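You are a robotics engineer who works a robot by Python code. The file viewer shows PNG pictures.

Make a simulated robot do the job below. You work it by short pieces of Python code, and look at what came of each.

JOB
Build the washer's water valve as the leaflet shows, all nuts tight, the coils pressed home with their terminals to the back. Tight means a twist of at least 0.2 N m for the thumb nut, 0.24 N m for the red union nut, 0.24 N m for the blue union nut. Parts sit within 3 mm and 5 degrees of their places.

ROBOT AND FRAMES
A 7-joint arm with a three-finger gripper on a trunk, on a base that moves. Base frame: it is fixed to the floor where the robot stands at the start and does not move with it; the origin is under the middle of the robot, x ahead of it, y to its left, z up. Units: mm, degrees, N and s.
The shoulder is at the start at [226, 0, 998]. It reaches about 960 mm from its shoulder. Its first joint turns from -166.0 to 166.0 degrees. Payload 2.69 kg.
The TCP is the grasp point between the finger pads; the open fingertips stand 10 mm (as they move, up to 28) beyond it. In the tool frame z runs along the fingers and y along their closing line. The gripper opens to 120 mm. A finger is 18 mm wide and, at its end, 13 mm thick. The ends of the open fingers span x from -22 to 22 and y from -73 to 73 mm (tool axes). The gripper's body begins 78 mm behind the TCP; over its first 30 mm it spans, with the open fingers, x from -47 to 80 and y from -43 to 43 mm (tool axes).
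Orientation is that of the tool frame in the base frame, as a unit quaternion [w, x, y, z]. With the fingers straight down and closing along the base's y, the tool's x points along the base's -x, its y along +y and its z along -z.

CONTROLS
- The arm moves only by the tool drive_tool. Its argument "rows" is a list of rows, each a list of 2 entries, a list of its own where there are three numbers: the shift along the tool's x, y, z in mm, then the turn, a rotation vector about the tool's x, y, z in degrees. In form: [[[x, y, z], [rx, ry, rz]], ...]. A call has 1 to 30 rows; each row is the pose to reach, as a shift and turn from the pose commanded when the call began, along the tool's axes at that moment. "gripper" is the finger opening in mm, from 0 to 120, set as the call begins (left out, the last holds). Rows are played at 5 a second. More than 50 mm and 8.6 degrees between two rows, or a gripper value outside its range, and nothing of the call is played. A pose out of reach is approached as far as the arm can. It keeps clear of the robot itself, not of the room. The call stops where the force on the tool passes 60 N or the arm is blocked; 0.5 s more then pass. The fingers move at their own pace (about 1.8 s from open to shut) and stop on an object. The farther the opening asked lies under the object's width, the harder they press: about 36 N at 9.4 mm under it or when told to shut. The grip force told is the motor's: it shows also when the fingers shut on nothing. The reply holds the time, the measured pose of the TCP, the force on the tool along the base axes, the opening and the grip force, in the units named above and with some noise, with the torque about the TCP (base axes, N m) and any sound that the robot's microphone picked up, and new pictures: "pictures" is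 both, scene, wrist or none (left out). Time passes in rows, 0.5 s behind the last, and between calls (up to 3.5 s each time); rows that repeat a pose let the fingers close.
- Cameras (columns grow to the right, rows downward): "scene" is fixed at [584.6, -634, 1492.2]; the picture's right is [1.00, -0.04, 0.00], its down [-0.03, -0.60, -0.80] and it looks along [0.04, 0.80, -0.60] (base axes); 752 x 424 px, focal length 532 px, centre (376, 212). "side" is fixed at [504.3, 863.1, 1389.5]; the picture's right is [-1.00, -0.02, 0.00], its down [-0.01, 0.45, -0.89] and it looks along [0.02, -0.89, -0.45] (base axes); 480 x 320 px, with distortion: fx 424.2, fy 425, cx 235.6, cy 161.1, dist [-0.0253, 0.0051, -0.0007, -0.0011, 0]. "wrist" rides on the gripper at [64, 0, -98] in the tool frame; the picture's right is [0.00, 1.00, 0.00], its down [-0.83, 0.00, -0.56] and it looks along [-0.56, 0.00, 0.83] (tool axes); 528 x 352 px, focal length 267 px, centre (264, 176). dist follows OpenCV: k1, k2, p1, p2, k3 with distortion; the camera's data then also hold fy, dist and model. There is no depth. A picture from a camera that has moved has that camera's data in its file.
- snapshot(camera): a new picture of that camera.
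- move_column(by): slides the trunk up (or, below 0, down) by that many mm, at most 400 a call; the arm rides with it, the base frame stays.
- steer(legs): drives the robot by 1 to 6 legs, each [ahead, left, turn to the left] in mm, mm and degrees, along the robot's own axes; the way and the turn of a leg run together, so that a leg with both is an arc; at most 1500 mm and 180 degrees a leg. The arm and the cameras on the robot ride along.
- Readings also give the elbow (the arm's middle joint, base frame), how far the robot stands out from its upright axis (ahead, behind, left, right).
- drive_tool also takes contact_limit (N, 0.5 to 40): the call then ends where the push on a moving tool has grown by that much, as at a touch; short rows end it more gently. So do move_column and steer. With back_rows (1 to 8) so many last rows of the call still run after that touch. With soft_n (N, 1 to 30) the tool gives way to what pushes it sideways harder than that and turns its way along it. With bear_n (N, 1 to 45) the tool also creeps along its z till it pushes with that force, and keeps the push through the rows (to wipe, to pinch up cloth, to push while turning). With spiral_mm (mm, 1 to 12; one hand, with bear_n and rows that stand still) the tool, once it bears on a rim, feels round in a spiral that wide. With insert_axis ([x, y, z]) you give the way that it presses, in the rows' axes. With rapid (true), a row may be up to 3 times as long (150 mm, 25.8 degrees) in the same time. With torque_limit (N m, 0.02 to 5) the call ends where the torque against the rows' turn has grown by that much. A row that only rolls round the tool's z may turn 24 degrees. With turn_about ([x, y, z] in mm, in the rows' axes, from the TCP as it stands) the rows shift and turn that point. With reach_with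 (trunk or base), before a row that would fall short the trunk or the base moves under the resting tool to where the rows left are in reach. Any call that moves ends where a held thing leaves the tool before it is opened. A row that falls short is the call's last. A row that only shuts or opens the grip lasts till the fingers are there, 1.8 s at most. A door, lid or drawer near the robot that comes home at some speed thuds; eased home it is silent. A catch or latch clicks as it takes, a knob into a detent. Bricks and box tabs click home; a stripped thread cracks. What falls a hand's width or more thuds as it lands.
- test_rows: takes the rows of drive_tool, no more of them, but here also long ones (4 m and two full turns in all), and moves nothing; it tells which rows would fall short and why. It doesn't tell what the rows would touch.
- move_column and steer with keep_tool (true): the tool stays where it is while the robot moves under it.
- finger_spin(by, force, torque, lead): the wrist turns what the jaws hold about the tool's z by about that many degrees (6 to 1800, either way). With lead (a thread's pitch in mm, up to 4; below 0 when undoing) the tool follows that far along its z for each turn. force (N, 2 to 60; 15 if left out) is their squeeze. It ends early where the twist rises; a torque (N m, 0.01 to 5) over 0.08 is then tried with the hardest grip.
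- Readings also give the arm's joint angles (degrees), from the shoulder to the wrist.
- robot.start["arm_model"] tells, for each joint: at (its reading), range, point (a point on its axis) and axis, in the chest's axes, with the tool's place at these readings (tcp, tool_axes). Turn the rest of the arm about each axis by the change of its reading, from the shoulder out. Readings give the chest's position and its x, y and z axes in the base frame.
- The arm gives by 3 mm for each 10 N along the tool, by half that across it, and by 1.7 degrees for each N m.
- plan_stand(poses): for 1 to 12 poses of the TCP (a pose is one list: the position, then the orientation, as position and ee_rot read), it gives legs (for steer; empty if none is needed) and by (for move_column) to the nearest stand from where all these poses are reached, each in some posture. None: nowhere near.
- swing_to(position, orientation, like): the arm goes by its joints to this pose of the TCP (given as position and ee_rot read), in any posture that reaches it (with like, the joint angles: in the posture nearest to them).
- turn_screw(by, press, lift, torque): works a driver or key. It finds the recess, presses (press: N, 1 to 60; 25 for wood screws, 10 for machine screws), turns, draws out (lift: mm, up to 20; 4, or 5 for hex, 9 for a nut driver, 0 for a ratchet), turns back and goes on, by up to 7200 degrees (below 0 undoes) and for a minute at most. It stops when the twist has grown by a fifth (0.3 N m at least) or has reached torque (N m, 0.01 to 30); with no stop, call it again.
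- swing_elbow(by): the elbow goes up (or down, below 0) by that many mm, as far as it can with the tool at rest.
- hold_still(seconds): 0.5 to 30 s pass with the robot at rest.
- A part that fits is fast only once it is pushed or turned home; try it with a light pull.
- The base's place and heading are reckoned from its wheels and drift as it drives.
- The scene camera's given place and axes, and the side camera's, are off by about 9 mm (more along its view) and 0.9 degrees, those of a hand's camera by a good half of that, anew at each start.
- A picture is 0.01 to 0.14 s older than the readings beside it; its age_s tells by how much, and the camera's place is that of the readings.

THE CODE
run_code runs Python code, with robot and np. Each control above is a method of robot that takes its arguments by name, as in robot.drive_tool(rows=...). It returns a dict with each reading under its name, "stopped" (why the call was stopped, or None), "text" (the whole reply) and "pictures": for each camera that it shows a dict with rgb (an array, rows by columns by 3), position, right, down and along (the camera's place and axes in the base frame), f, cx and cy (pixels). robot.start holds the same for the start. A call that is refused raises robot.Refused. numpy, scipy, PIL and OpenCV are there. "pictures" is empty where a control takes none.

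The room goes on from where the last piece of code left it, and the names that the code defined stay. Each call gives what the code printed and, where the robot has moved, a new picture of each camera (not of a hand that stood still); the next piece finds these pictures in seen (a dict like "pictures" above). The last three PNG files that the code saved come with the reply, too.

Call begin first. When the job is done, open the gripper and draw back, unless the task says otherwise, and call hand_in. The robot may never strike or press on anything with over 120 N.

Request:
begin()

```text
The code runs in /workdir/runs/start0.
clock: 0.0
position: [262.4, 310.4, 999.8]
ee_rot: [0.0, 0.0, 1.0, 0.0]
contact_force: [0.4, 0.5, -0.4]
moment: [0.0, -0.03, 0.0]
finger_gap: 119.9
grip_force: 0.1
joint angles: [-16.0, 105.8, -55.9, 125.4, -56.1, 106.4, -28.7]
elbow: [547.7, 122.4, 1114.1]
trunk travel left (down, up): [-575.0, 38.0]
robot x, y, heading: [0.6, -0.2, 0.0]
stands out: [613.0, 306.0, 392.0, 306.0]
chest position: [126.9, 0.3, 998.6]
chest axes: [[1.0, 0.0, 0.0], [0.0, 1.0, 0.0], [0.0, 0.0, 1.0]]
at 0 s; pictures: scene, wrist, side
```

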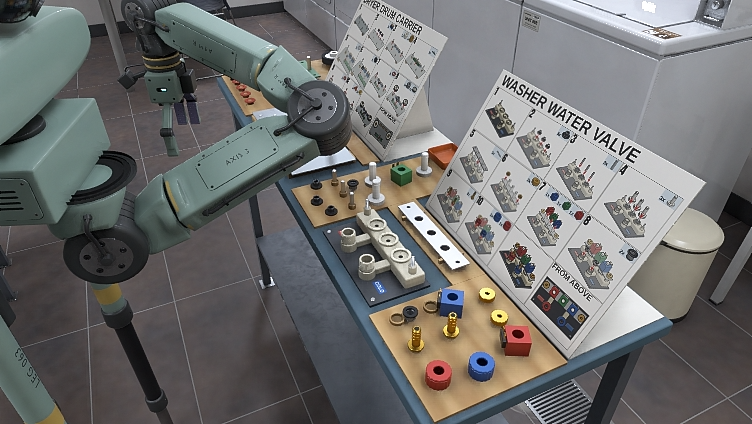

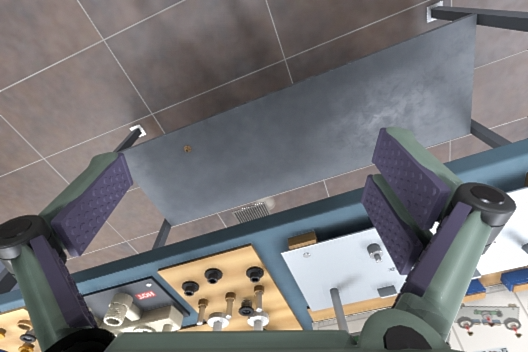

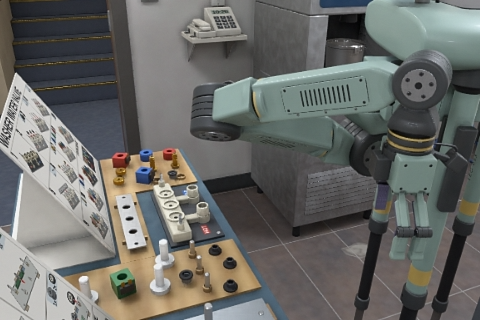

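```python
import cv2, json, time
from PIL import Image
s=robot.start
print(s.keys())
for k,v in s.items():
    if k not in('pictures',): print(k, v)
for c,p in s['pictures'].items():
    print(c,{k:(v if k!='rgb' else v.shape) for k,v in p.items()})
def up(img,box,sc,name):
    x0,y0,x1,y1=box
    im=cv2.resize(img[y0:y1,x0:x1],None,fx=sc,fy=sc,interpolation=cv2.INTER_CUBIC)
    Image.fromarray(im).save(name)
up(s['pictures']['scene']['rgb'],(420,60,720,370),4,'a.png')
up(s['pictures']['scene']['rgb'],(280,140,580,424),4,'b.png')
```

```text
dict_keys(['stopped', 'text', 'clock', 'position', 'ee_rot', 'contact_force', 'moment', 'finger_gap', 'grip_force', 'joint angles', 'elbow', 'trunk travel left (down, up)', 'robot x, y, heading', 'stands out', 'chest position', 'chest axes', 'pictures', 'arm_model'])
stopped None
text clock: 0.0
position: [262.4, 310.4, 999.8]
ee_rot: [0.0, 0.0, 1.0, 0.0]
contact_force: [0.4, 0.5, -0.4]
moment: [0.0, -0.03, 0.0]
finger_gap: 119.9
grip_force: 0.1
joint angles: [-16.0, 105.8, -55.9, 125.4, -56.1, 106.4, -28.7]
elbow: [547.7, 122.4, 1114.1]
trunk travel left (down, up): [-575.0, 38.0]
robot x, y, heading: [0.6, -0.2, 0.0]
stands out: [613.0, 306.0, 392.0, 306.0]
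chest position: [126.9, 0.3, 998.6]
chest axes: [[1.0, 0.0, 0.0], [0.0, 1.0, 0.0], [0.0, 0.0, 1.0]]
clock 0.0
position [262.4, 310.4, 999.8]
ee_rot [0.0, 0.0, 1.0, 0.0]
contact_force [0.4, 0.5, -0.4]
moment [0.0, -0.03, 0.0]
finger_gap 119.9
grip_force 0.1
joint angles [-16.0, 105.8, -55.9, 125.4, -56.1, 106.4, -28.7]
elbow [547.7, 122.4, 1114.1]
trunk travel left (down, up) [-575.0, 38.0]
robot x, y, heading [0.6, -0.2, 0.0]
stands out [613.0, 306.0, 392.0, 306.0]
chest position [126.9, 0.3, 998.6]
chest axes [[1.0, 0.0, 0.0], [0.0, 1.0, 0.0], [0.0, 0.0, 1.0]]
arm_model {'at': [-15.97, 105.76, -55.87, 125.44, -56.14, 106.41, -28.69], 'range': [[-164.0, 164.0], [-66.0, 124.0], [-147.0, 147.0], [2.0, 147.0], [-164.0, 164.0], [-115.0, 115.0], [-172.0, 172.0]], 'point': [[100.0, 0.0, 100.0], [100.0, 0.0, 0.0], [199.9, 28.6, 29.3], [419.9, 121.9, 116.8], [341.9, 198.0, 168.2], [135.9, 310.8, 237.4], [135.9, 310.8, 167.4]], 'axis': [[0.0, 0.0, -1.0], [0.2752, -0.9614, 0.0], [0.9253, 0.2648, 0.2716], [-0.0617, -0.6013, 0.7966], [-0.8415, 0.4605, 0.2825], [-0.4801, -0.8772, 0.0], [0.0001, 0.0, -1.0]], 'slides': [False, False, False, False, False, False, False], 'tcp': [135.9, 310.8, 2.0], 'tool_axes': [[-1.0, 0.0001, -0.0001], [0.0001, 1.0, 0.0], [0.0001, 0.0, -1.0]]}
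scene {'position': array([ 584.6, -634. , 1492.2]), 'right': array([ 0.999 , -0.0441,  0.    ]), 'down': array([-0.0263, -0.5954, -0.803 ]), 'along': array([ 0.0355,  0.8022, -0.596 ]), 'f': 532.1, 'cx': 376.0, 'cy': 212.0, 'age_s': 0.09, 'rgb': (424, 752, 3)}
wrist {'position': array([ 197.4,  310.4, 1099. ]), 'right': array([-6.e-03,  1.e+00, -5.e-04]), 'down': array([0.8311, 0.0052, 0.5561]), 'along': array([ 0.5561,  0.0029, -0.8312]), 'f': 267.1, 'cx': 264.0, 'cy': 176.0, 'age_s': 0.027, 'rgb': (352, 528, 3)}
side {'position': array([ 504.3,  863.1, 1389.5]), 'right': array([-0.9998, -0.0175,  0.    ]), 'down': array([-0.0079,  0.4525, -0.8917]), 'along': array([ 0.0156, -0.8916, -0.4526]), 'f': 424.2, 'cx': 235.6, 'cy': 161.1, 'fy': 425.0, 'dist': array([-0.0253,  0.0051, -0.0007, -0.0011,  0.    ]), 'model': 'radial', 'age_s': 0.085, 'rgb': (320, 480, 3)}
at 0 s; pictures: a.png, b.png
```

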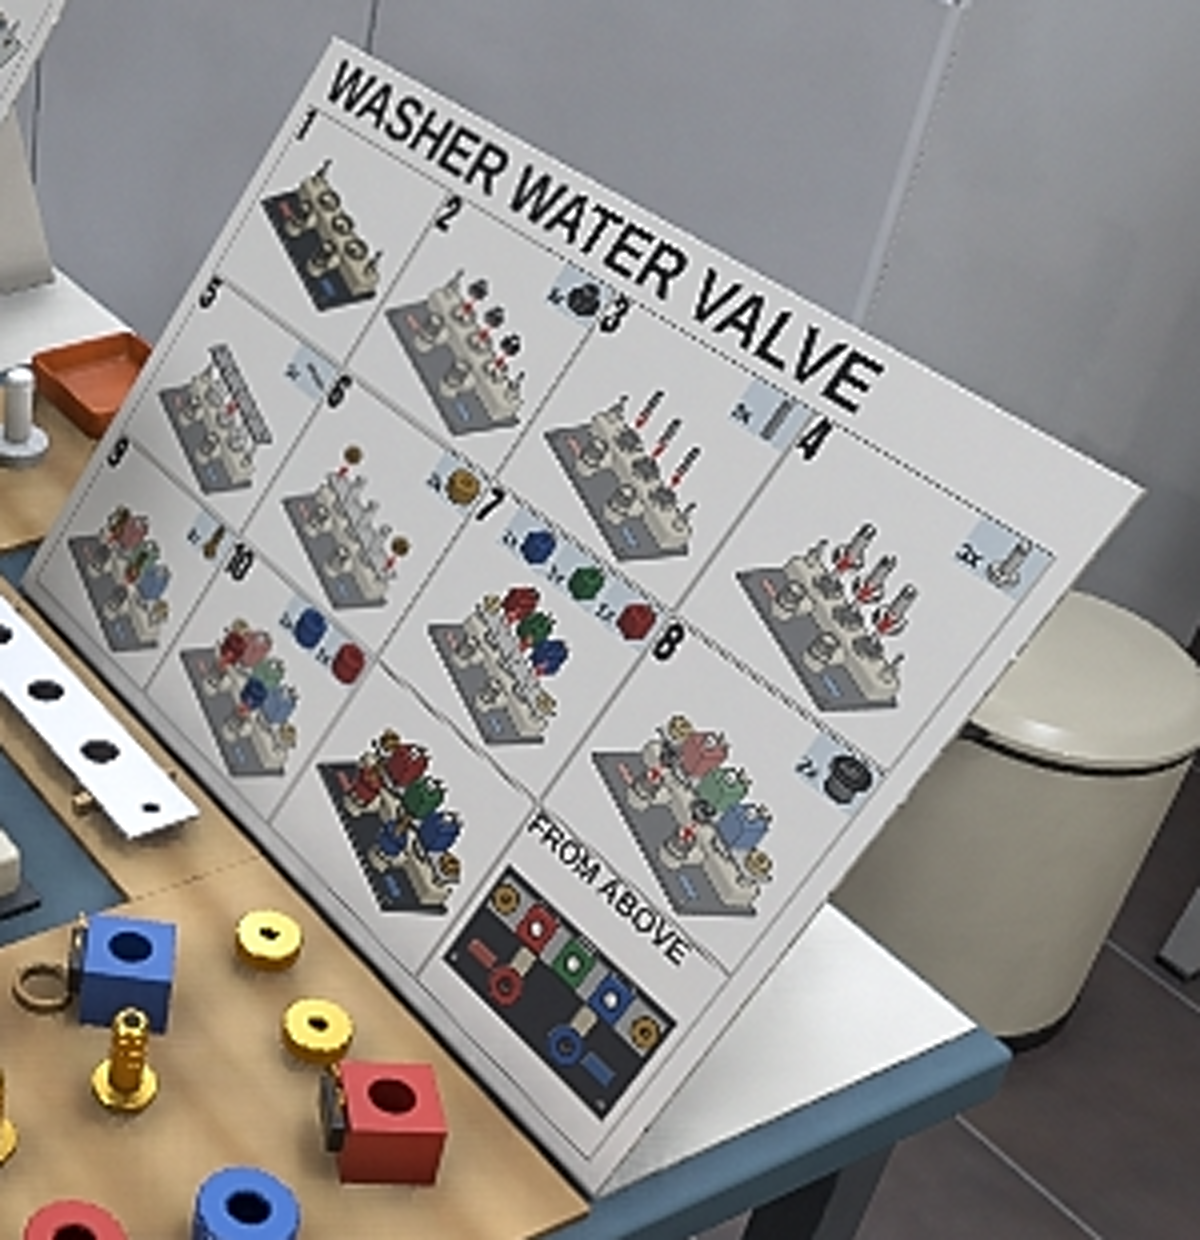

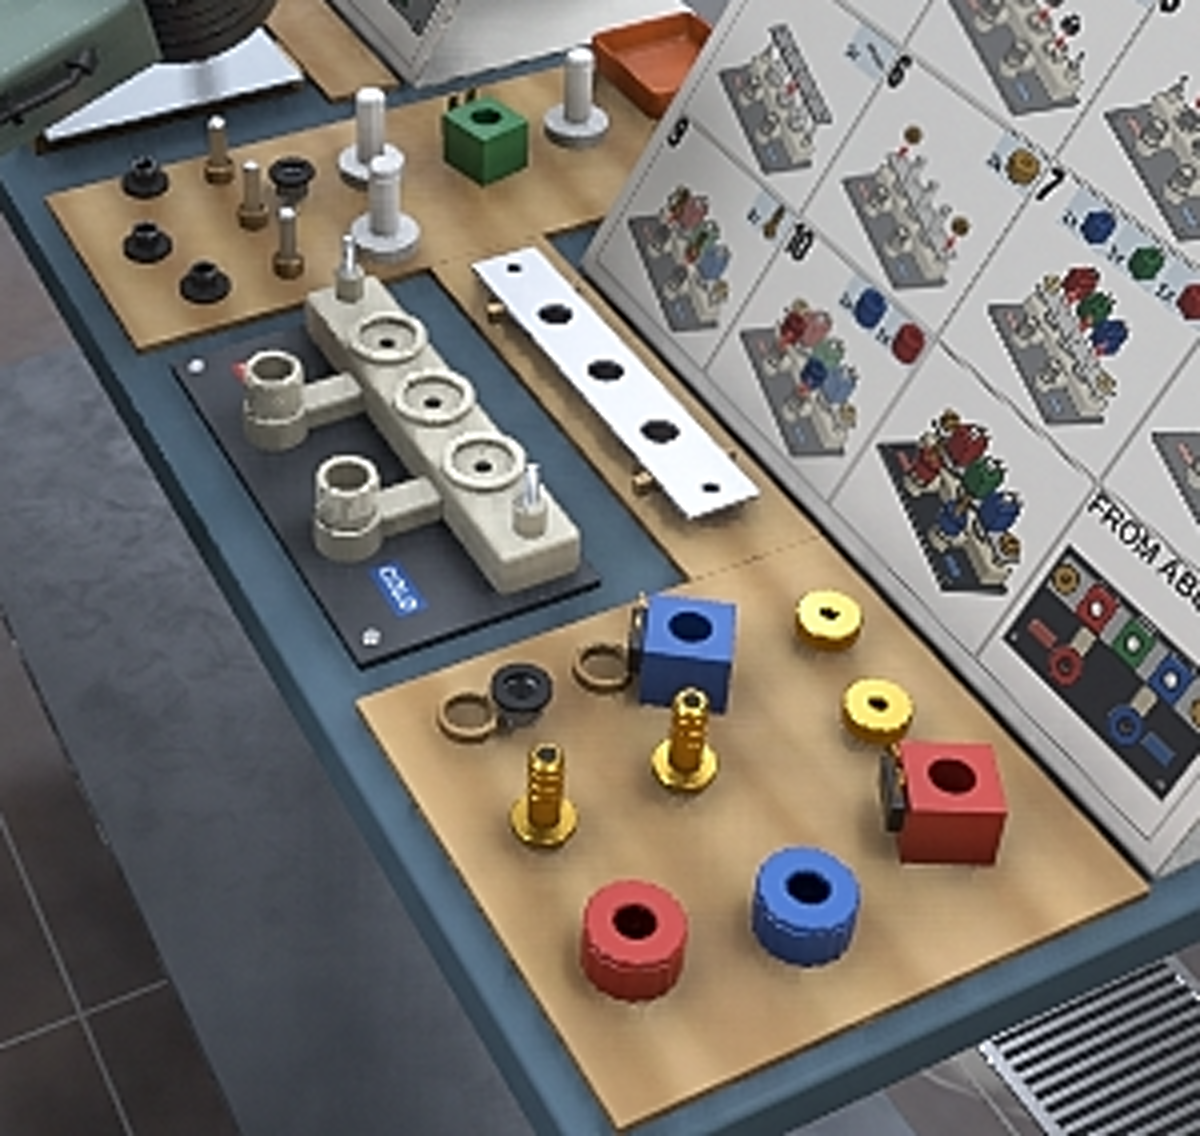

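```python
from scipy.spatial.transform import Rotation as Rot
np.set_printoptions(precision=2,suppress=True,linewidth=150)
def ray(c,u,v):
    x=(u-c['cx'])/c['f']; y=(v-c['cy'])/c.get('fy',c['f'])
    if 'dist' in c:
        K=np.array([[c['f'],0,c['cx']],[0,c['fy'],c['cy']],[0,0,1.]])
        x,y=cv2.undistortPoints(np.array([[[u,v]]],float),K,np.array(c['dist'])).ravel()
    d=np.array(c['along'])+x*np.array(c['right'])+y*np.array(c['down'])
    return np.array(c['position'],float),d/np.linalg.norm(d)
def onz(c,u,v,z):
    o,d=ray(c,u,v); return o+d*(z-o[2])/d[2]
def proj(c,P):
    q=np.array(P,float)-c['position']
    z=q@c['along']
    return np.array([c['cx']+c['f']*(q@c['right'])/z, c['cy']+c.get('fy',c['f'])*(q@c['down'])/z])
def tri(obs):
    A=np.zeros((3,3));b=np.zeros(3);R=[]
    for c,u,v in obs:
        o,d=ray(c,u,v);M=np.eye(3)-np.outer(d,d);A+=M;b+=M@o;R.append((o,M))
    P=np.linalg.solve(A,b)
    return P,[round(float(np.linalg.norm(M@(P-o))),2) for o,M in R]
S=s['pictures']['scene'];D=s['pictures']['side'];W=s['pictures']['wrist']
up(D['rgb'],(60,130,280,320),5,'a.png')
up(W['rgb'],(0,200,330,352),4,'b.png')
for n,a,b in [('red coil',(518,334),(121,155)),('green',(401,169),(122,276)),('blue coil',(452,296),(144,171)),('red nut',(438.5,370),(170,152)),('tube',(425,154),(84,279))]:
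    print(n,tri([(S,*a),(D,*b)]))
```

```text
red coil (array([ 817.18, -132.38,  897.03]), [6.3, 6.3])
green (array([691.45, 323.76, 896.68]), [12.04, 12.04])
blue coil (array([737.11, -50.24, 894.4 ]), [8.38, 8.38])
red nut (array([ 696.31, -180.95,  884.66]), [6.05, 6.05])
tube (array([743.64, 353.38, 915.31]), [10.95, 10.95])
at 0 s; pictures: a.png, b.png
```

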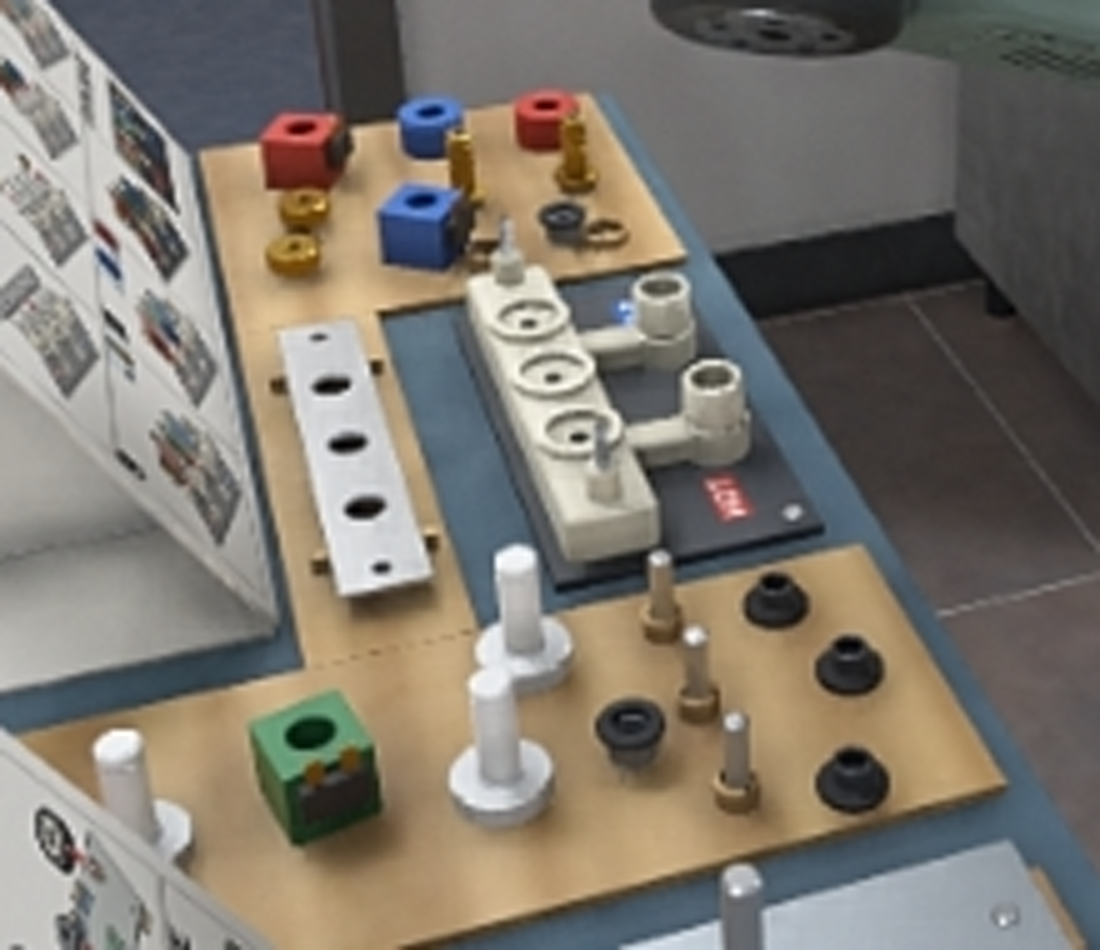

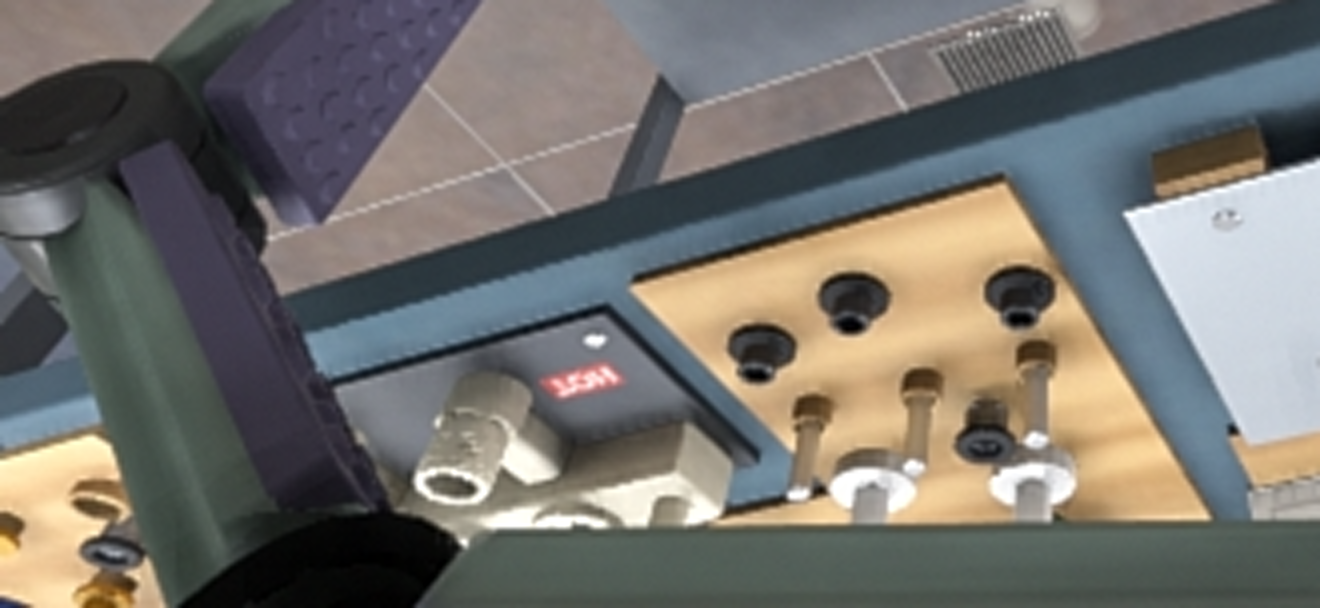

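```python
for n,a in [('matR fl',(369.5,316)),('matR fr',(435,421.5)),('matR br',(567,363)),('matL fl',(291.5,189.5)),('matL fr',(314.5,227.5)),('leaf br',(569,358)),('leaf bl',(426,206)),('base fr',(370,306)),('base fl',(323,231)),('base br',(430,285))]:
    print(n,onz(S,*a,860))
print(tri([(S,705,182),(D,17,73)]))
print(tri([(S,426,206),(D,115,256)]))
print(tri([(S,291.5,189.5),(D,261,287),(W,251,243.5)]))
print(tri([(S,314.5,227.5),(D,232.5,239),(W,158,269.5)]))
print(tri([(S,291.5,189.5),(W,251,243.5)]))
print(tri([(S,314.5,227.5),(W,158,269.5)]))
```

```text
matR fl [599.84 -57.7  860.  ]
matR fr [ 678.8  -243.87  860.  ]
matR br [ 881.28 -160.23  860.  ]
matL fl [447.33 304.53 860.  ]
matL fr [502.2  172.29 860.  ]
leaf br [ 887.12 -151.65  860.  ]
leaf bl [724.27 232.82 860.  ]
base fr [601.38 -36.37 860.  ]
base fl [518.87 160.79 860.  ]
base br [703.92   7.04 860.  ]
(array([1025.36,  -91.8 , 1125.91]), [3.46, 3.46])
(array([733.89, 233.32, 863.65]), [10.29, 10.29])
(array([459.25, 298.26, 861.37]), [11.36, 11.32, 3.33])
(array([512.51, 167.12, 862.54]), [9.89, 10.58, 2.16])
(array([450.2 , 294.59, 868.74]), [2.12, 2.12])
(array([504.41, 166.78, 866.55]), [2.33, 2.33])
at 0 s; pictures: none, as the robot has not moved
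```

```python
TH=np.radians(23.0)
U=np.array([np.cos(TH),np.sin(TH),0]);V=np.array([-np.sin(TH),np.cos(TH),0]);Z=np.array([0,0,1.])
MT=np.stack([U,V,Z],1)
def B(u,v=None,z=None):
    return MT@(np.array([u,v,z],float) if v is not None else np.array(u,float))
def T(p): return MT.T@np.array(p,float)
def q2R(q): return Rot.from_quat([q[1],q[2],q[3],q[0]]).as_matrix()
def R2q(R):
    q=Rot.from_matrix(R).as_quat(); return [float(q[3]),float(q[0]),float(q[1]),float(q[2])]
def Rd(yaw=0,tilt=0):
    # yaw in table frame (0: camera looks to the leaflet); tilt>0: fingers lean to where camera looks
    a=TH+np.radians(yaw)
    R=np.array([[-np.cos(a),-np.sin(a),0],[-np.sin(a),np.cos(a),0],[0,0,-1.]]).T
    R=np.stack([[-np.cos(a),-np.sin(a),0],[-np.sin(a),np.cos(a),0],[0,0,-1.]],1)
    return R@Rot.from_rotvec([0,-np.radians(tilt),0]).as_matrix()
G={'L':s}
def pose():
    L=G['L']; return np.array(L['position'],float),q2R(L['ee_rot'])
def rows_to(p0,R0,way,step=40,ang=7.5):
    rows=[];pa,Ra=p0,R0
    for p,R in way:
        rv=Rot.from_matrix(Ra.T@R).as_rotvec()
        n=int(max(1,np.ceil(np.linalg.norm(p-pa)/step),np.ceil(np.degrees(np.linalg.norm(rv))/ang)))
        for i in range(1,n+1):
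            pi=pa+(p-pa)*i/n;Ri=Ra@Rot.from_rotvec(rv*i/n).as_matrix()
            rows.append((pi,Ri))
        pa,Ra=p,R
    return rows
def rel(p0,R0,rows):
    return [[(R0.T@(p-p0)).tolist(),np.degrees(Rot.from_matrix(R0.T@R).as_rotvec()).tolist()] for p,R in rows]
def brief(r):
    p=T(r['position']);R=q2R(r['ee_rot']);x=MT.T@R[:,0];z=MT.T@R[:,2]
    print('t%.0f'%r['clock'],'uvz',p,'yaw %.1f'%np.degrees(np.arctan2(-x[1],-x[0])),'z(%.3f %.3f)'%(z[0],z[1]),'F',T(r['contact_force']),'M',T(r['moment']),'gap',r['finger_gap'],r['grip_force'],'stop:',r['stopped'])
print(Rd(0,26)[:,2],T(s['position']))
for nm,P in [('leaf bl',[728,233,862]),('leaf br',[887,-152,862]),('leaf tr',[1025,-92,1126])]: print(nm,T(P))
p0,R0=pose()
r=robot.test_rows(rows=rel(p0,R0,[(B(560,-100,1050),Rd(0,0)),(B(720,-280,1050),Rd(0,26))]))
print(r['text'])
print(s['ee_rot'],s['position'])
```

```text
[ 0.4   0.17 -0.9 ] [362.82 183.2  999.8 ]
leaf bl [761.17 -69.97 862.  ]
leaf br [ 757.1 -486.5  862. ]
leaf tr [ 907.57 -485.19 1126.  ]
every row is in reach
[0.0, 0.0, 1.0, 0.0] [262.4, 310.4, 999.8]
at 0 s; pictures: scene, wrist, side
```

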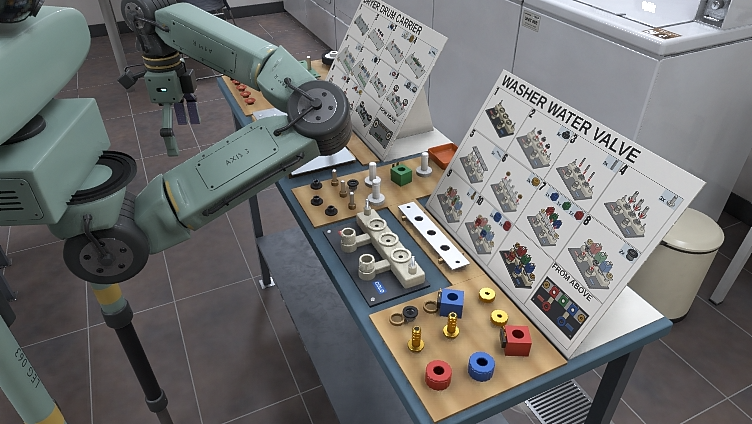

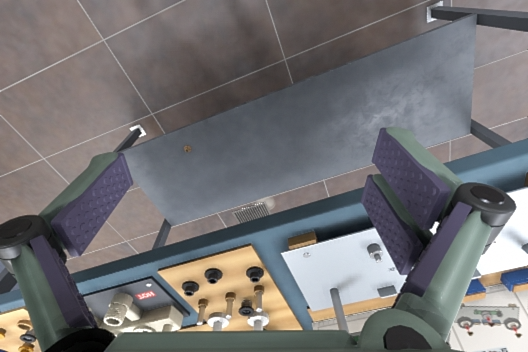

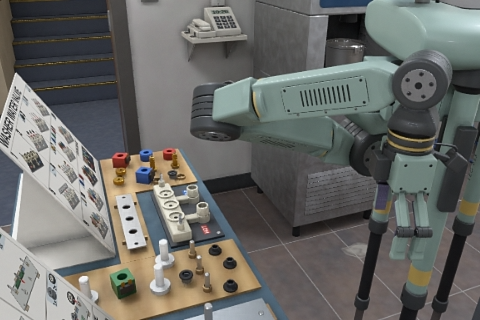

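```python
def drive(way,step=40,ang=7.5,hold=0,quiet=False,**kw):
    p0,R0=pose()
    rows=rows_to(p0,R0,way,step,ang)
    rows+= [rows[-1]]*hold
    r=None
    while rows:
        ch,rows=rows[:30],rows[30:]
        r=robot.drive_tool(rows=rel(p0,R0,ch),**kw);G['L']=r
        p0,R0=ch[-1]
        if r['stopped']:break
    if not quiet: brief(r)
    return r
def go(u,v,z,yaw=0,tilt=0,**kw):
    return drive([(B(u,v,z),Rd(yaw,tilt))],**kw)
r=go(500,-20,1040,0)
print(r['text'])
```

```text
t2 uvz [ 497.71  -19.85 1039.8 ] yaw -0.0 z(0.002 0.002) F [0.13 0.81 0.1 ] M [-0.   -0.03 -0.01] gap 119.9 0.0 stop: None
clock: 1.9
position: [465.9, 176.2, 1039.8]
ee_rot: [0.001, -0.199, 0.98, 0.001]
contact_force: [-0.2, 0.8, 0.1]
moment: [0.01, -0.03, -0.01]
finger_gap: 119.9
grip_force: 0.0
joint angles: [31.5, 109.0, -50.5, 122.4, -50.8, 109.3, -98.3]
elbow: [525.5, -148.9, 1136.2]
joints allow a turn about the tool's z of: [280.0, -70.0]
trunk travel left (down, up): [-575.0, 38.0]
robot x, y, heading: [0.6, -0.2, 0.0]
stands out: [597.0, 306.0, 306.0, 306.0]
chest position: [125.9, 1.2, 997.7]
chest axes: [[1.0, 0.0001, 0.0], [-0.0001, 1.0, -0.0001], [0.0, 0.0001, 1.0]]
at 2 s; pictures: scene, wrist, side
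```

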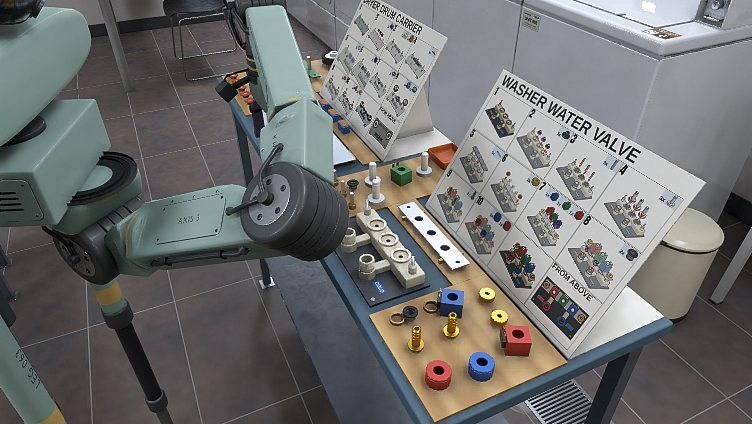

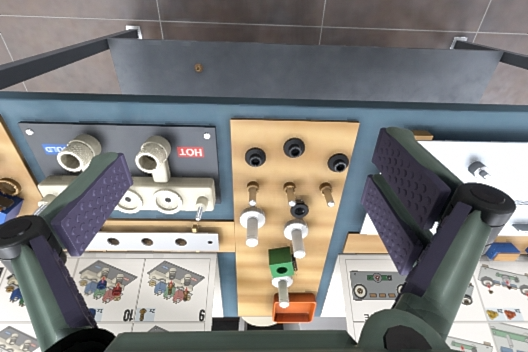

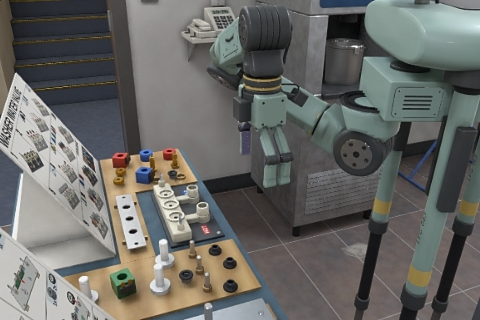

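```python
LO=np.array([760,-70,862.]);LR=np.array([0,-1,0.]);LU=np.array([0.495,0,0.869]);LN=np.array([-0.869,0,0.495])
def wsnap(name=None,sc=2,rot=True):
    r=robot.snapshot(camera='wrist'); c=r['pictures']['wrist']
    if name:
        im=c['rgb'][::-1,::-1] if rot else c['rgb']
        Image.fromarray(cv2.resize(np.ascontiguousarray(im),None,fx=sc,fy=sc,interpolation=cv2.INTER_CUBIC)).save(name)
    return c
def leafview(a,b,d):
    p=LO+a*LR+b*LU+d*LN
    return go(*p,0,26,hold=1)
go(620,-130,1080,0,15)
r=leafview(110,200,90)
print(r['joint angles'],r['elbow'])
c1=wsnap('a.png',3)
```

```text
t4 uvz [ 622.23 -129.85 1078.6 ] yaw 0.2 z(0.250 -0.004) F [ 0.23 -0.75 -0.3 ] M [-0.01  0.   -0.01] gap 119.9 0.0 stop: None
t5 uvz [ 781.4  -178.94 1082.8 ] yaw -0.2 z(0.446 0.002) F [-0.26 -0.11 -0.2 ] M [ 0.01 -0.01 -0.02] gap 119.9 0.1 stop: None
[34.8, 107.1, -61.8, 89.4, -87.8, 96.0, -144.3] [519.6, -167.1, 1119.2]
at 5 s; pictures: scene, wrist, side, a.png
```

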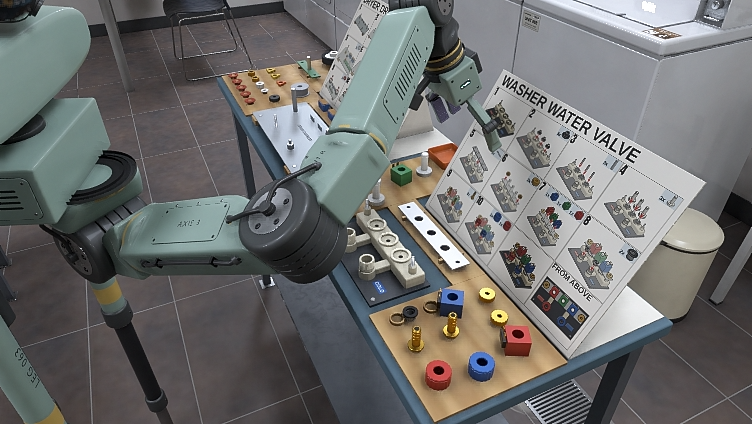

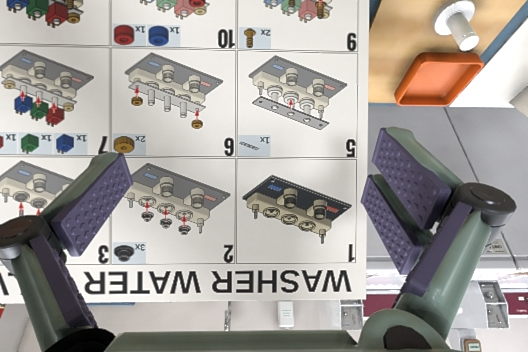

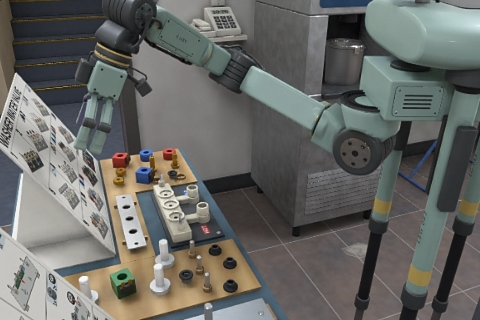

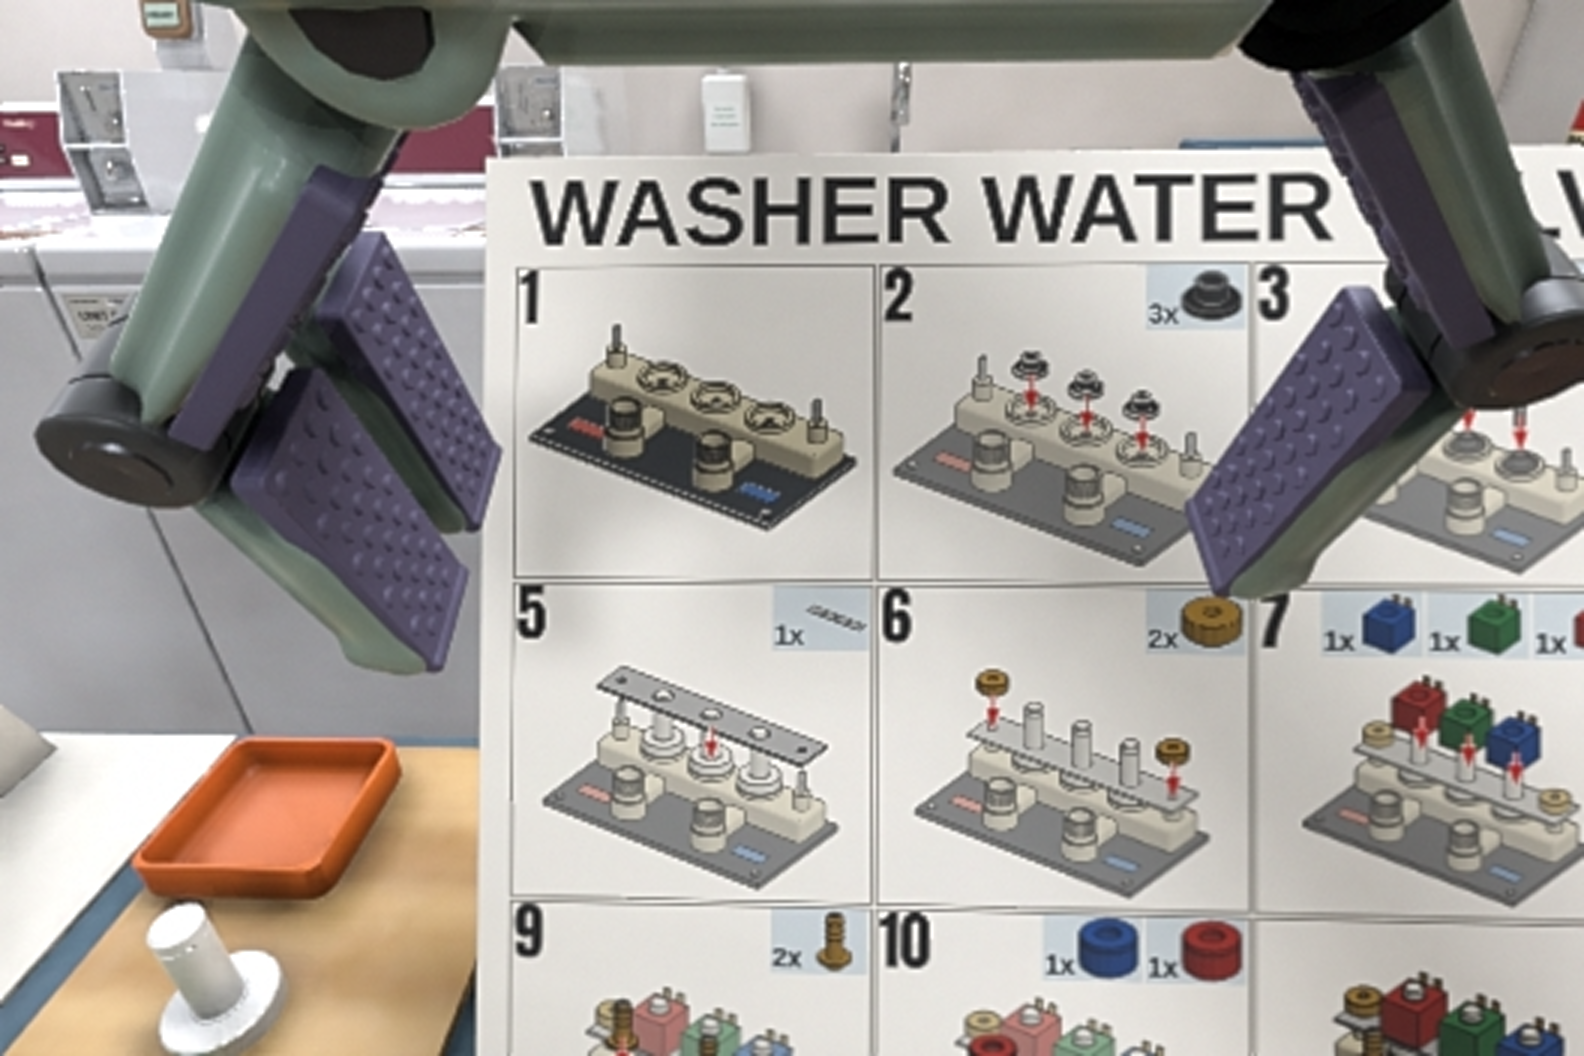

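```python
r=leafview(300,200,65);print(r['joint angles'])
c2=wsnap('a.png',3)
r=leafview(290,115,75);print(r['joint angles'])
c3=wsnap('b.png',3)
r=leafview(125,115,75);print(r['joint angles'])
c4=wsnap('c.png',3)
```

```text
t6 uvz [ 802.1 -371.  1071.1] yaw 0.1 z(0.441 -0.002) F [0.2  0.46 0.9 ] M [ 0.01  0.05 -0.03] gap 119.9 0.1 stop: None
[41.5, 103.9, -63.2, 69.1, -89.5, 93.8, -172.1]
t8 uvz [ 751.84 -359.66  996.8 ] yaw 0.1 z(0.436 0.001) F [-0.12  0.49 -0.5 ] M [-0.01 -0.01  0.  ] gap 119.9 0.0 stop: None
[51.9, 95.4, -64.0, 90.1, -91.6, 91.1, -164.0]
t9 uvz [ 749.23 -195.6   998.2 ] yaw 0.1 z(0.436 0.001) F [ 0.66  0.26 -0.4 ] M [-0.03 -0.03 -0.03] gap 119.9 0.0 stop: None
[42.7, 99.0, -65.1, 103.8, -91.6, 92.0, -140.5]
at 9 s; pictures: scene, wrist, side, a.png, b.png, c.png
```

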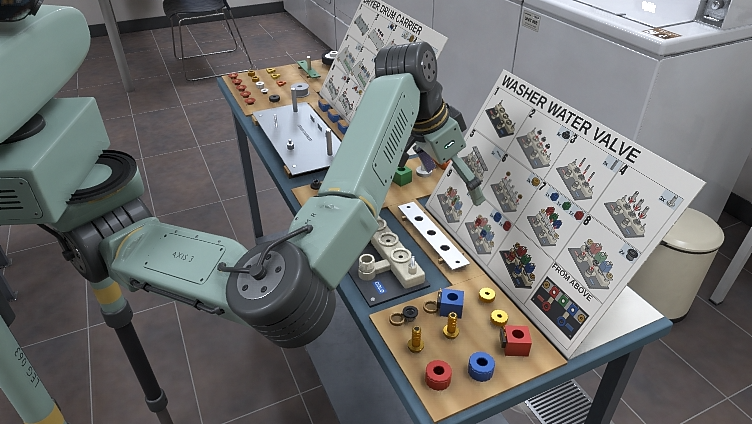

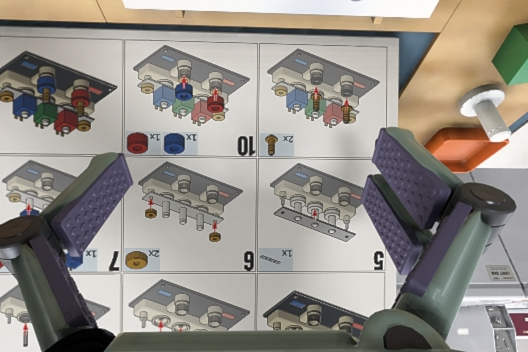

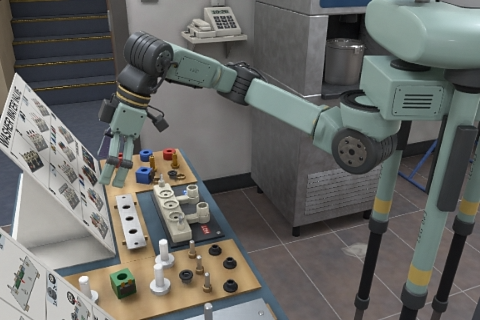

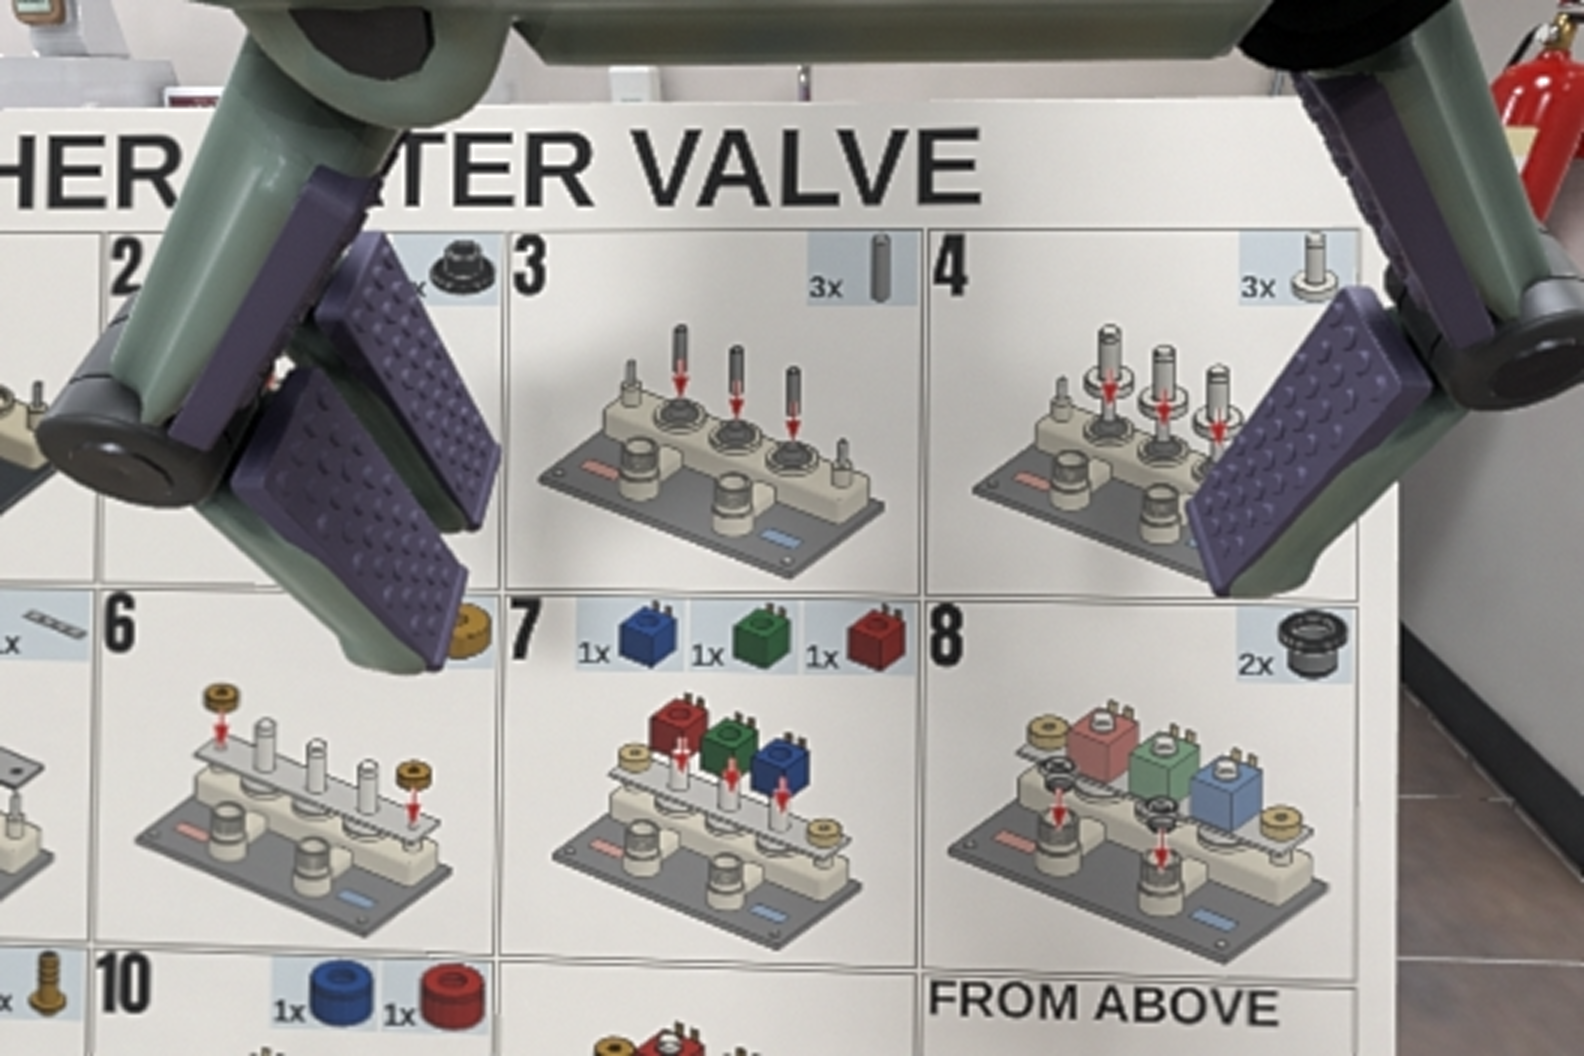

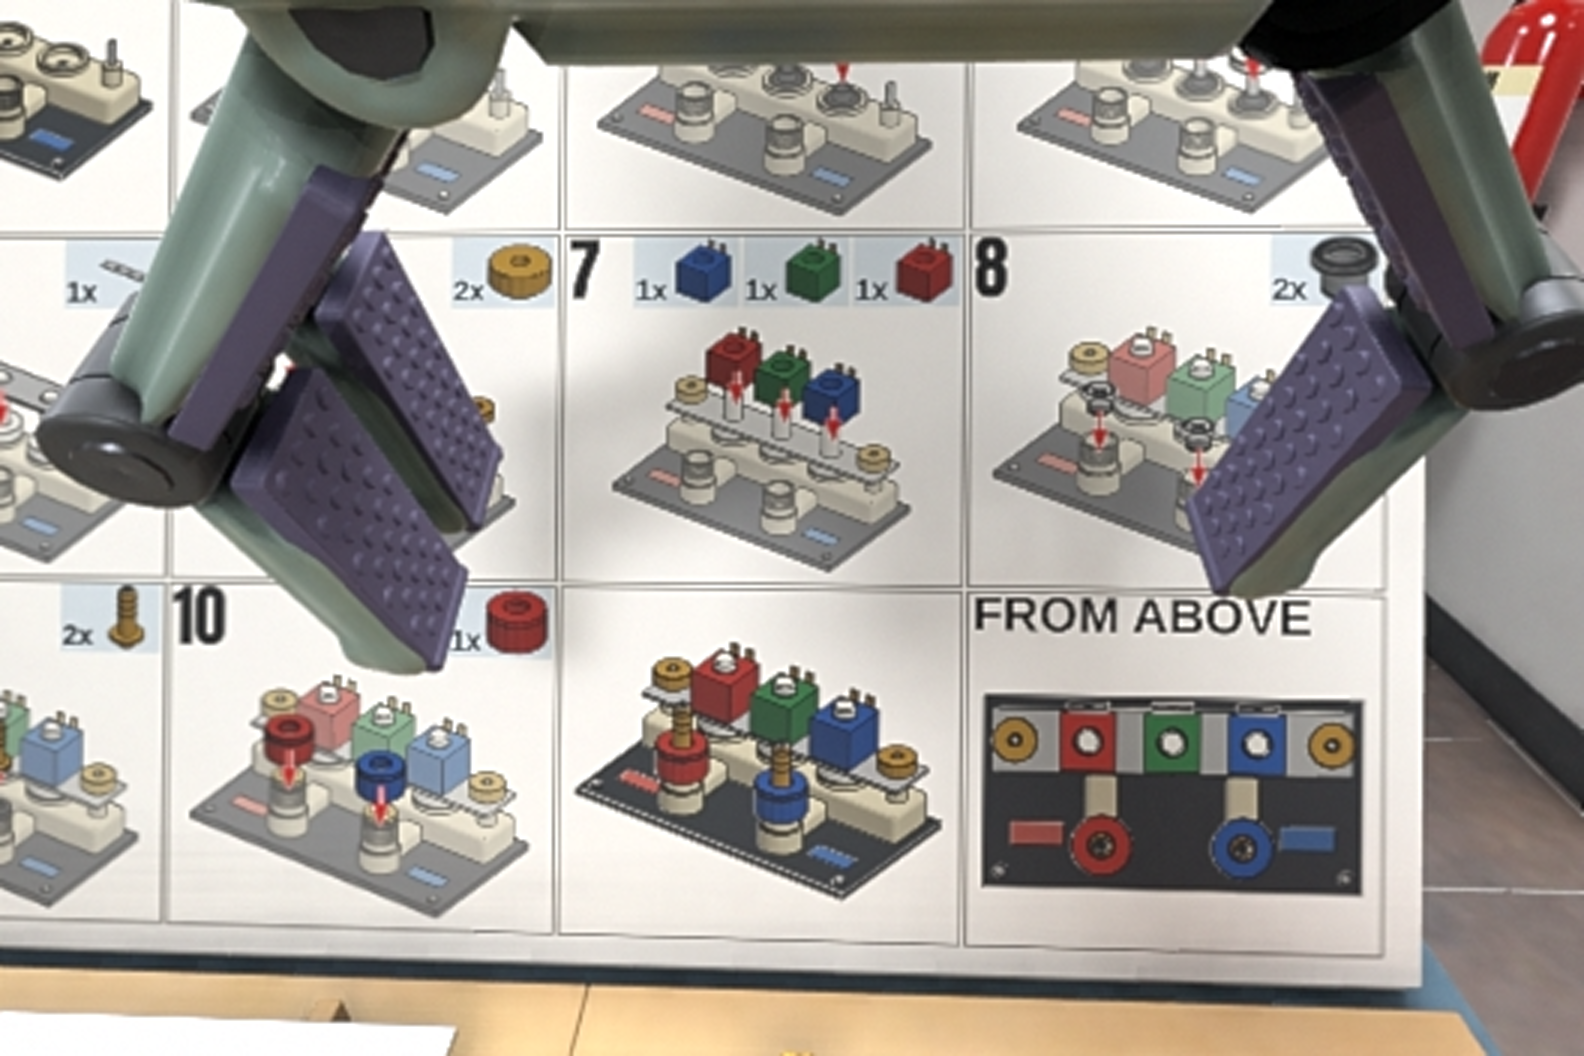

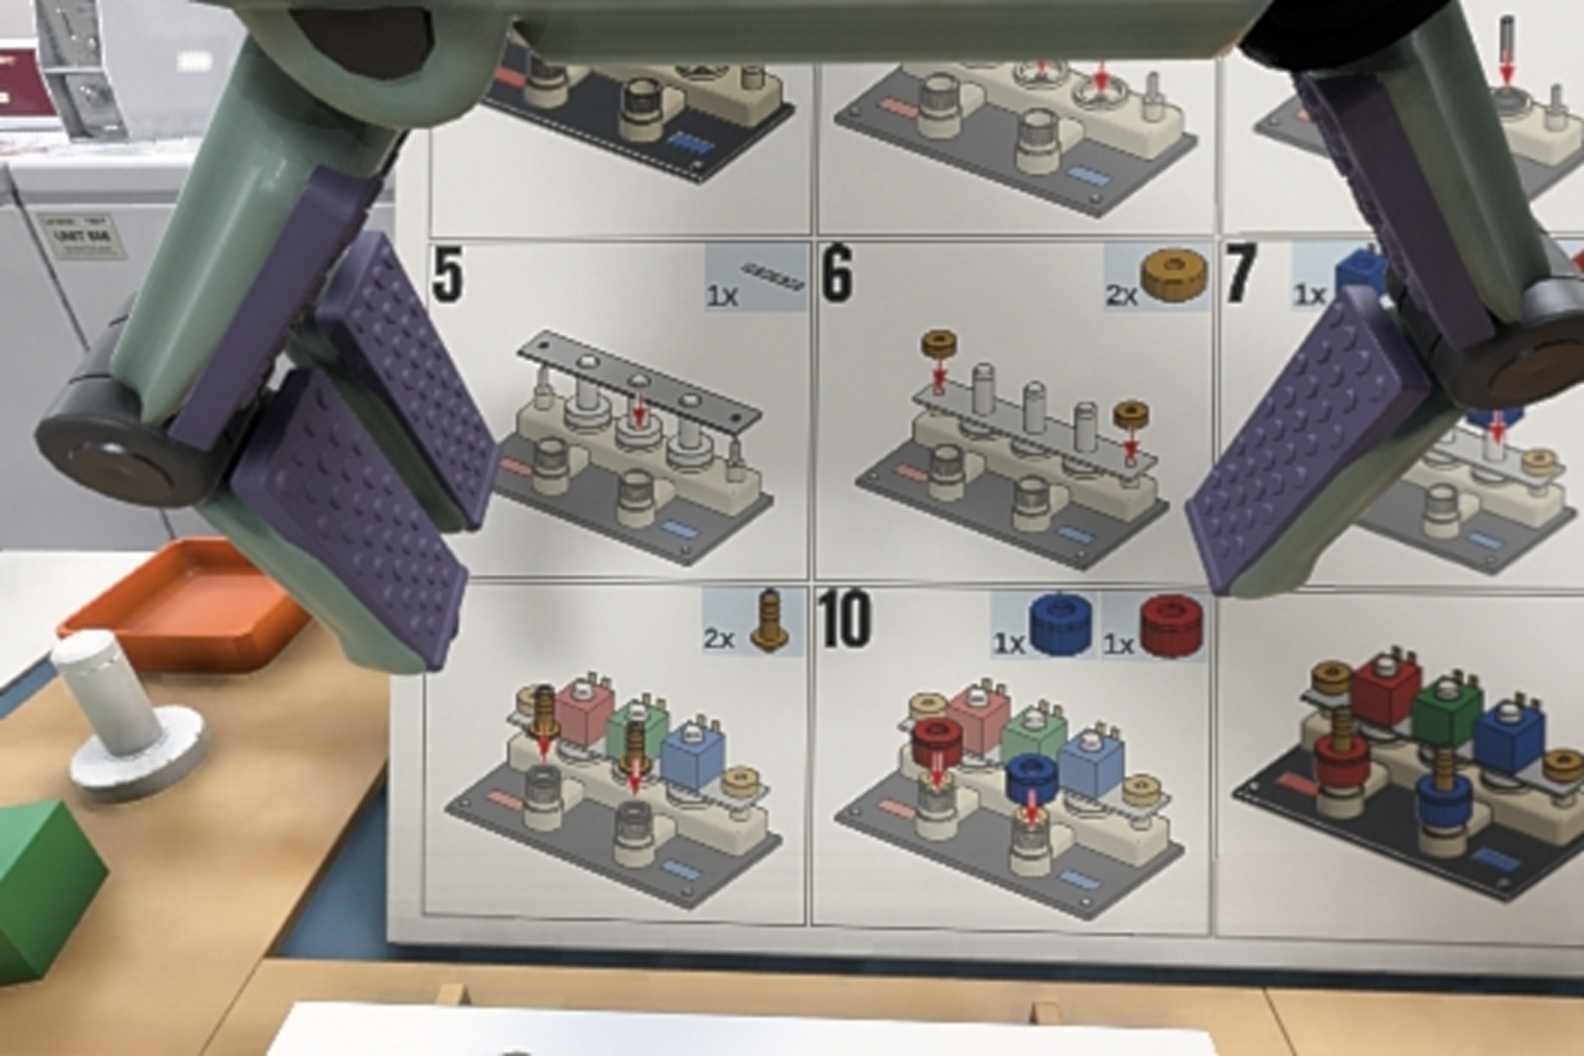

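```python
go(680,-220,1030,0,10)
r=go(620,-260,1000,0,0,hold=2)
for i in range(6):
    r=robot.snapshot(camera='wrist');c=r['pictures']['wrist']
    print(r.keys() if i==0 else '', r.get('position'),r.get('ee_rot'),c['position'],c['right']*1000,c['along']*1000,r.get('clock'))
ims=[];ims2=[]
for g in (80,50,25,0):
    r=drive([pose()],hold=6,gripper=g,pictures='both')
    ims.append(r['pictures']['wrist']['rgb'][::-1,::-1])
    sd=robot.snapshot(camera='side')['pictures']['side']
    ims2.append(cv2.resize(sd['rgb'][90:190,130:230],None,fx=4,fy=4,interpolation=cv2.INTER_CUBIC))
Image.fromarray(cv2.resize(np.vstack([np.hstack(ims[:2]),np.hstack(ims[2:])]),None,fx=1.5,fy=1.5,interpolation=cv2.INTER_CUBIC)).save('a.png')
Image.fromarray(np.hstack(ims2)).save('b.png')
```

```text
t10 uvz [ 681.81 -220.32 1030.8 ] yaw -0.2 z(0.176 0.007) F [-0.6 -0.4  0.6] M [-0.01  0.02 -0.01] gap 119.9 0.0 stop: None
t11 uvz [ 619.46 -258.71 1000.4 ] yaw -0.2 z(-0.001 -0.006) F [0.51 0.44 0.4 ] M [-0.01 -0.01  0.03] gap 119.9 0.1 stop: None
dict_keys(['stopped', 'text', 'taken', 'pictures']) None None [ 613.2  -22.9 1101. ] [-392.4  919.7   -8.3] [ 511.6  210.8 -833. ] None
 None None [ 613.2  -22.9 1101. ] [-392.4  919.7   -8.3] [ 511.6  210.8 -833. ] None
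 None None [ 613.2  -22.9 1101. ] [-392.4  919.7   -8.3] [ 511.6  210.8 -833. ] None
 None None [ 613.2  -22.9 1101. ] [-392.4  919.7   -8.3] [ 511.6  210.8 -833. ] None
 None None [ 613.2  -22.9 1101. ] [-392.4  919.7   -8.3] [ 511.6  210.8 -833. ] None
 None None [ 613.2  -22.9 1101. ] [-392.4  919.7   -8.3] [ 511.6  210.8 -833. ] None
t14 uvz [ 619.33 -258.76 1000.5 ] yaw -0.2 z(-0.001 -0.006) F [0.63 0.71 0.8 ] M [0.   0.01 0.02] gap 80.2 0.0 stop: None
t16 uvz [ 619.33 -258.76 1000.5 ] yaw -0.2 z(-0.001 -0.006) F [0.22 0.78 0.1 ] M [-0.05 -0.01 -0.01] gap 50.0 0.1 stop: None
t18 uvz [ 619.33 -258.76 1000.5 ] yaw -0.2 z(-0.001 -0.006) F [0.09 0.72 0.  ] M [-0.03 -0.01  0.  ] gap 24.9 0.0 stop: None
t20 uvz [ 619.33 -258.76 1000.5 ] yaw -0.2 z(-0.001 -0.006) F [-1.14 -0.38  0.3 ] M [0.02 0.01 0.  ] gap 0.0 29.5 stop: None
at 20 s; pictures: scene, wrist, side, a.png, b.png
```

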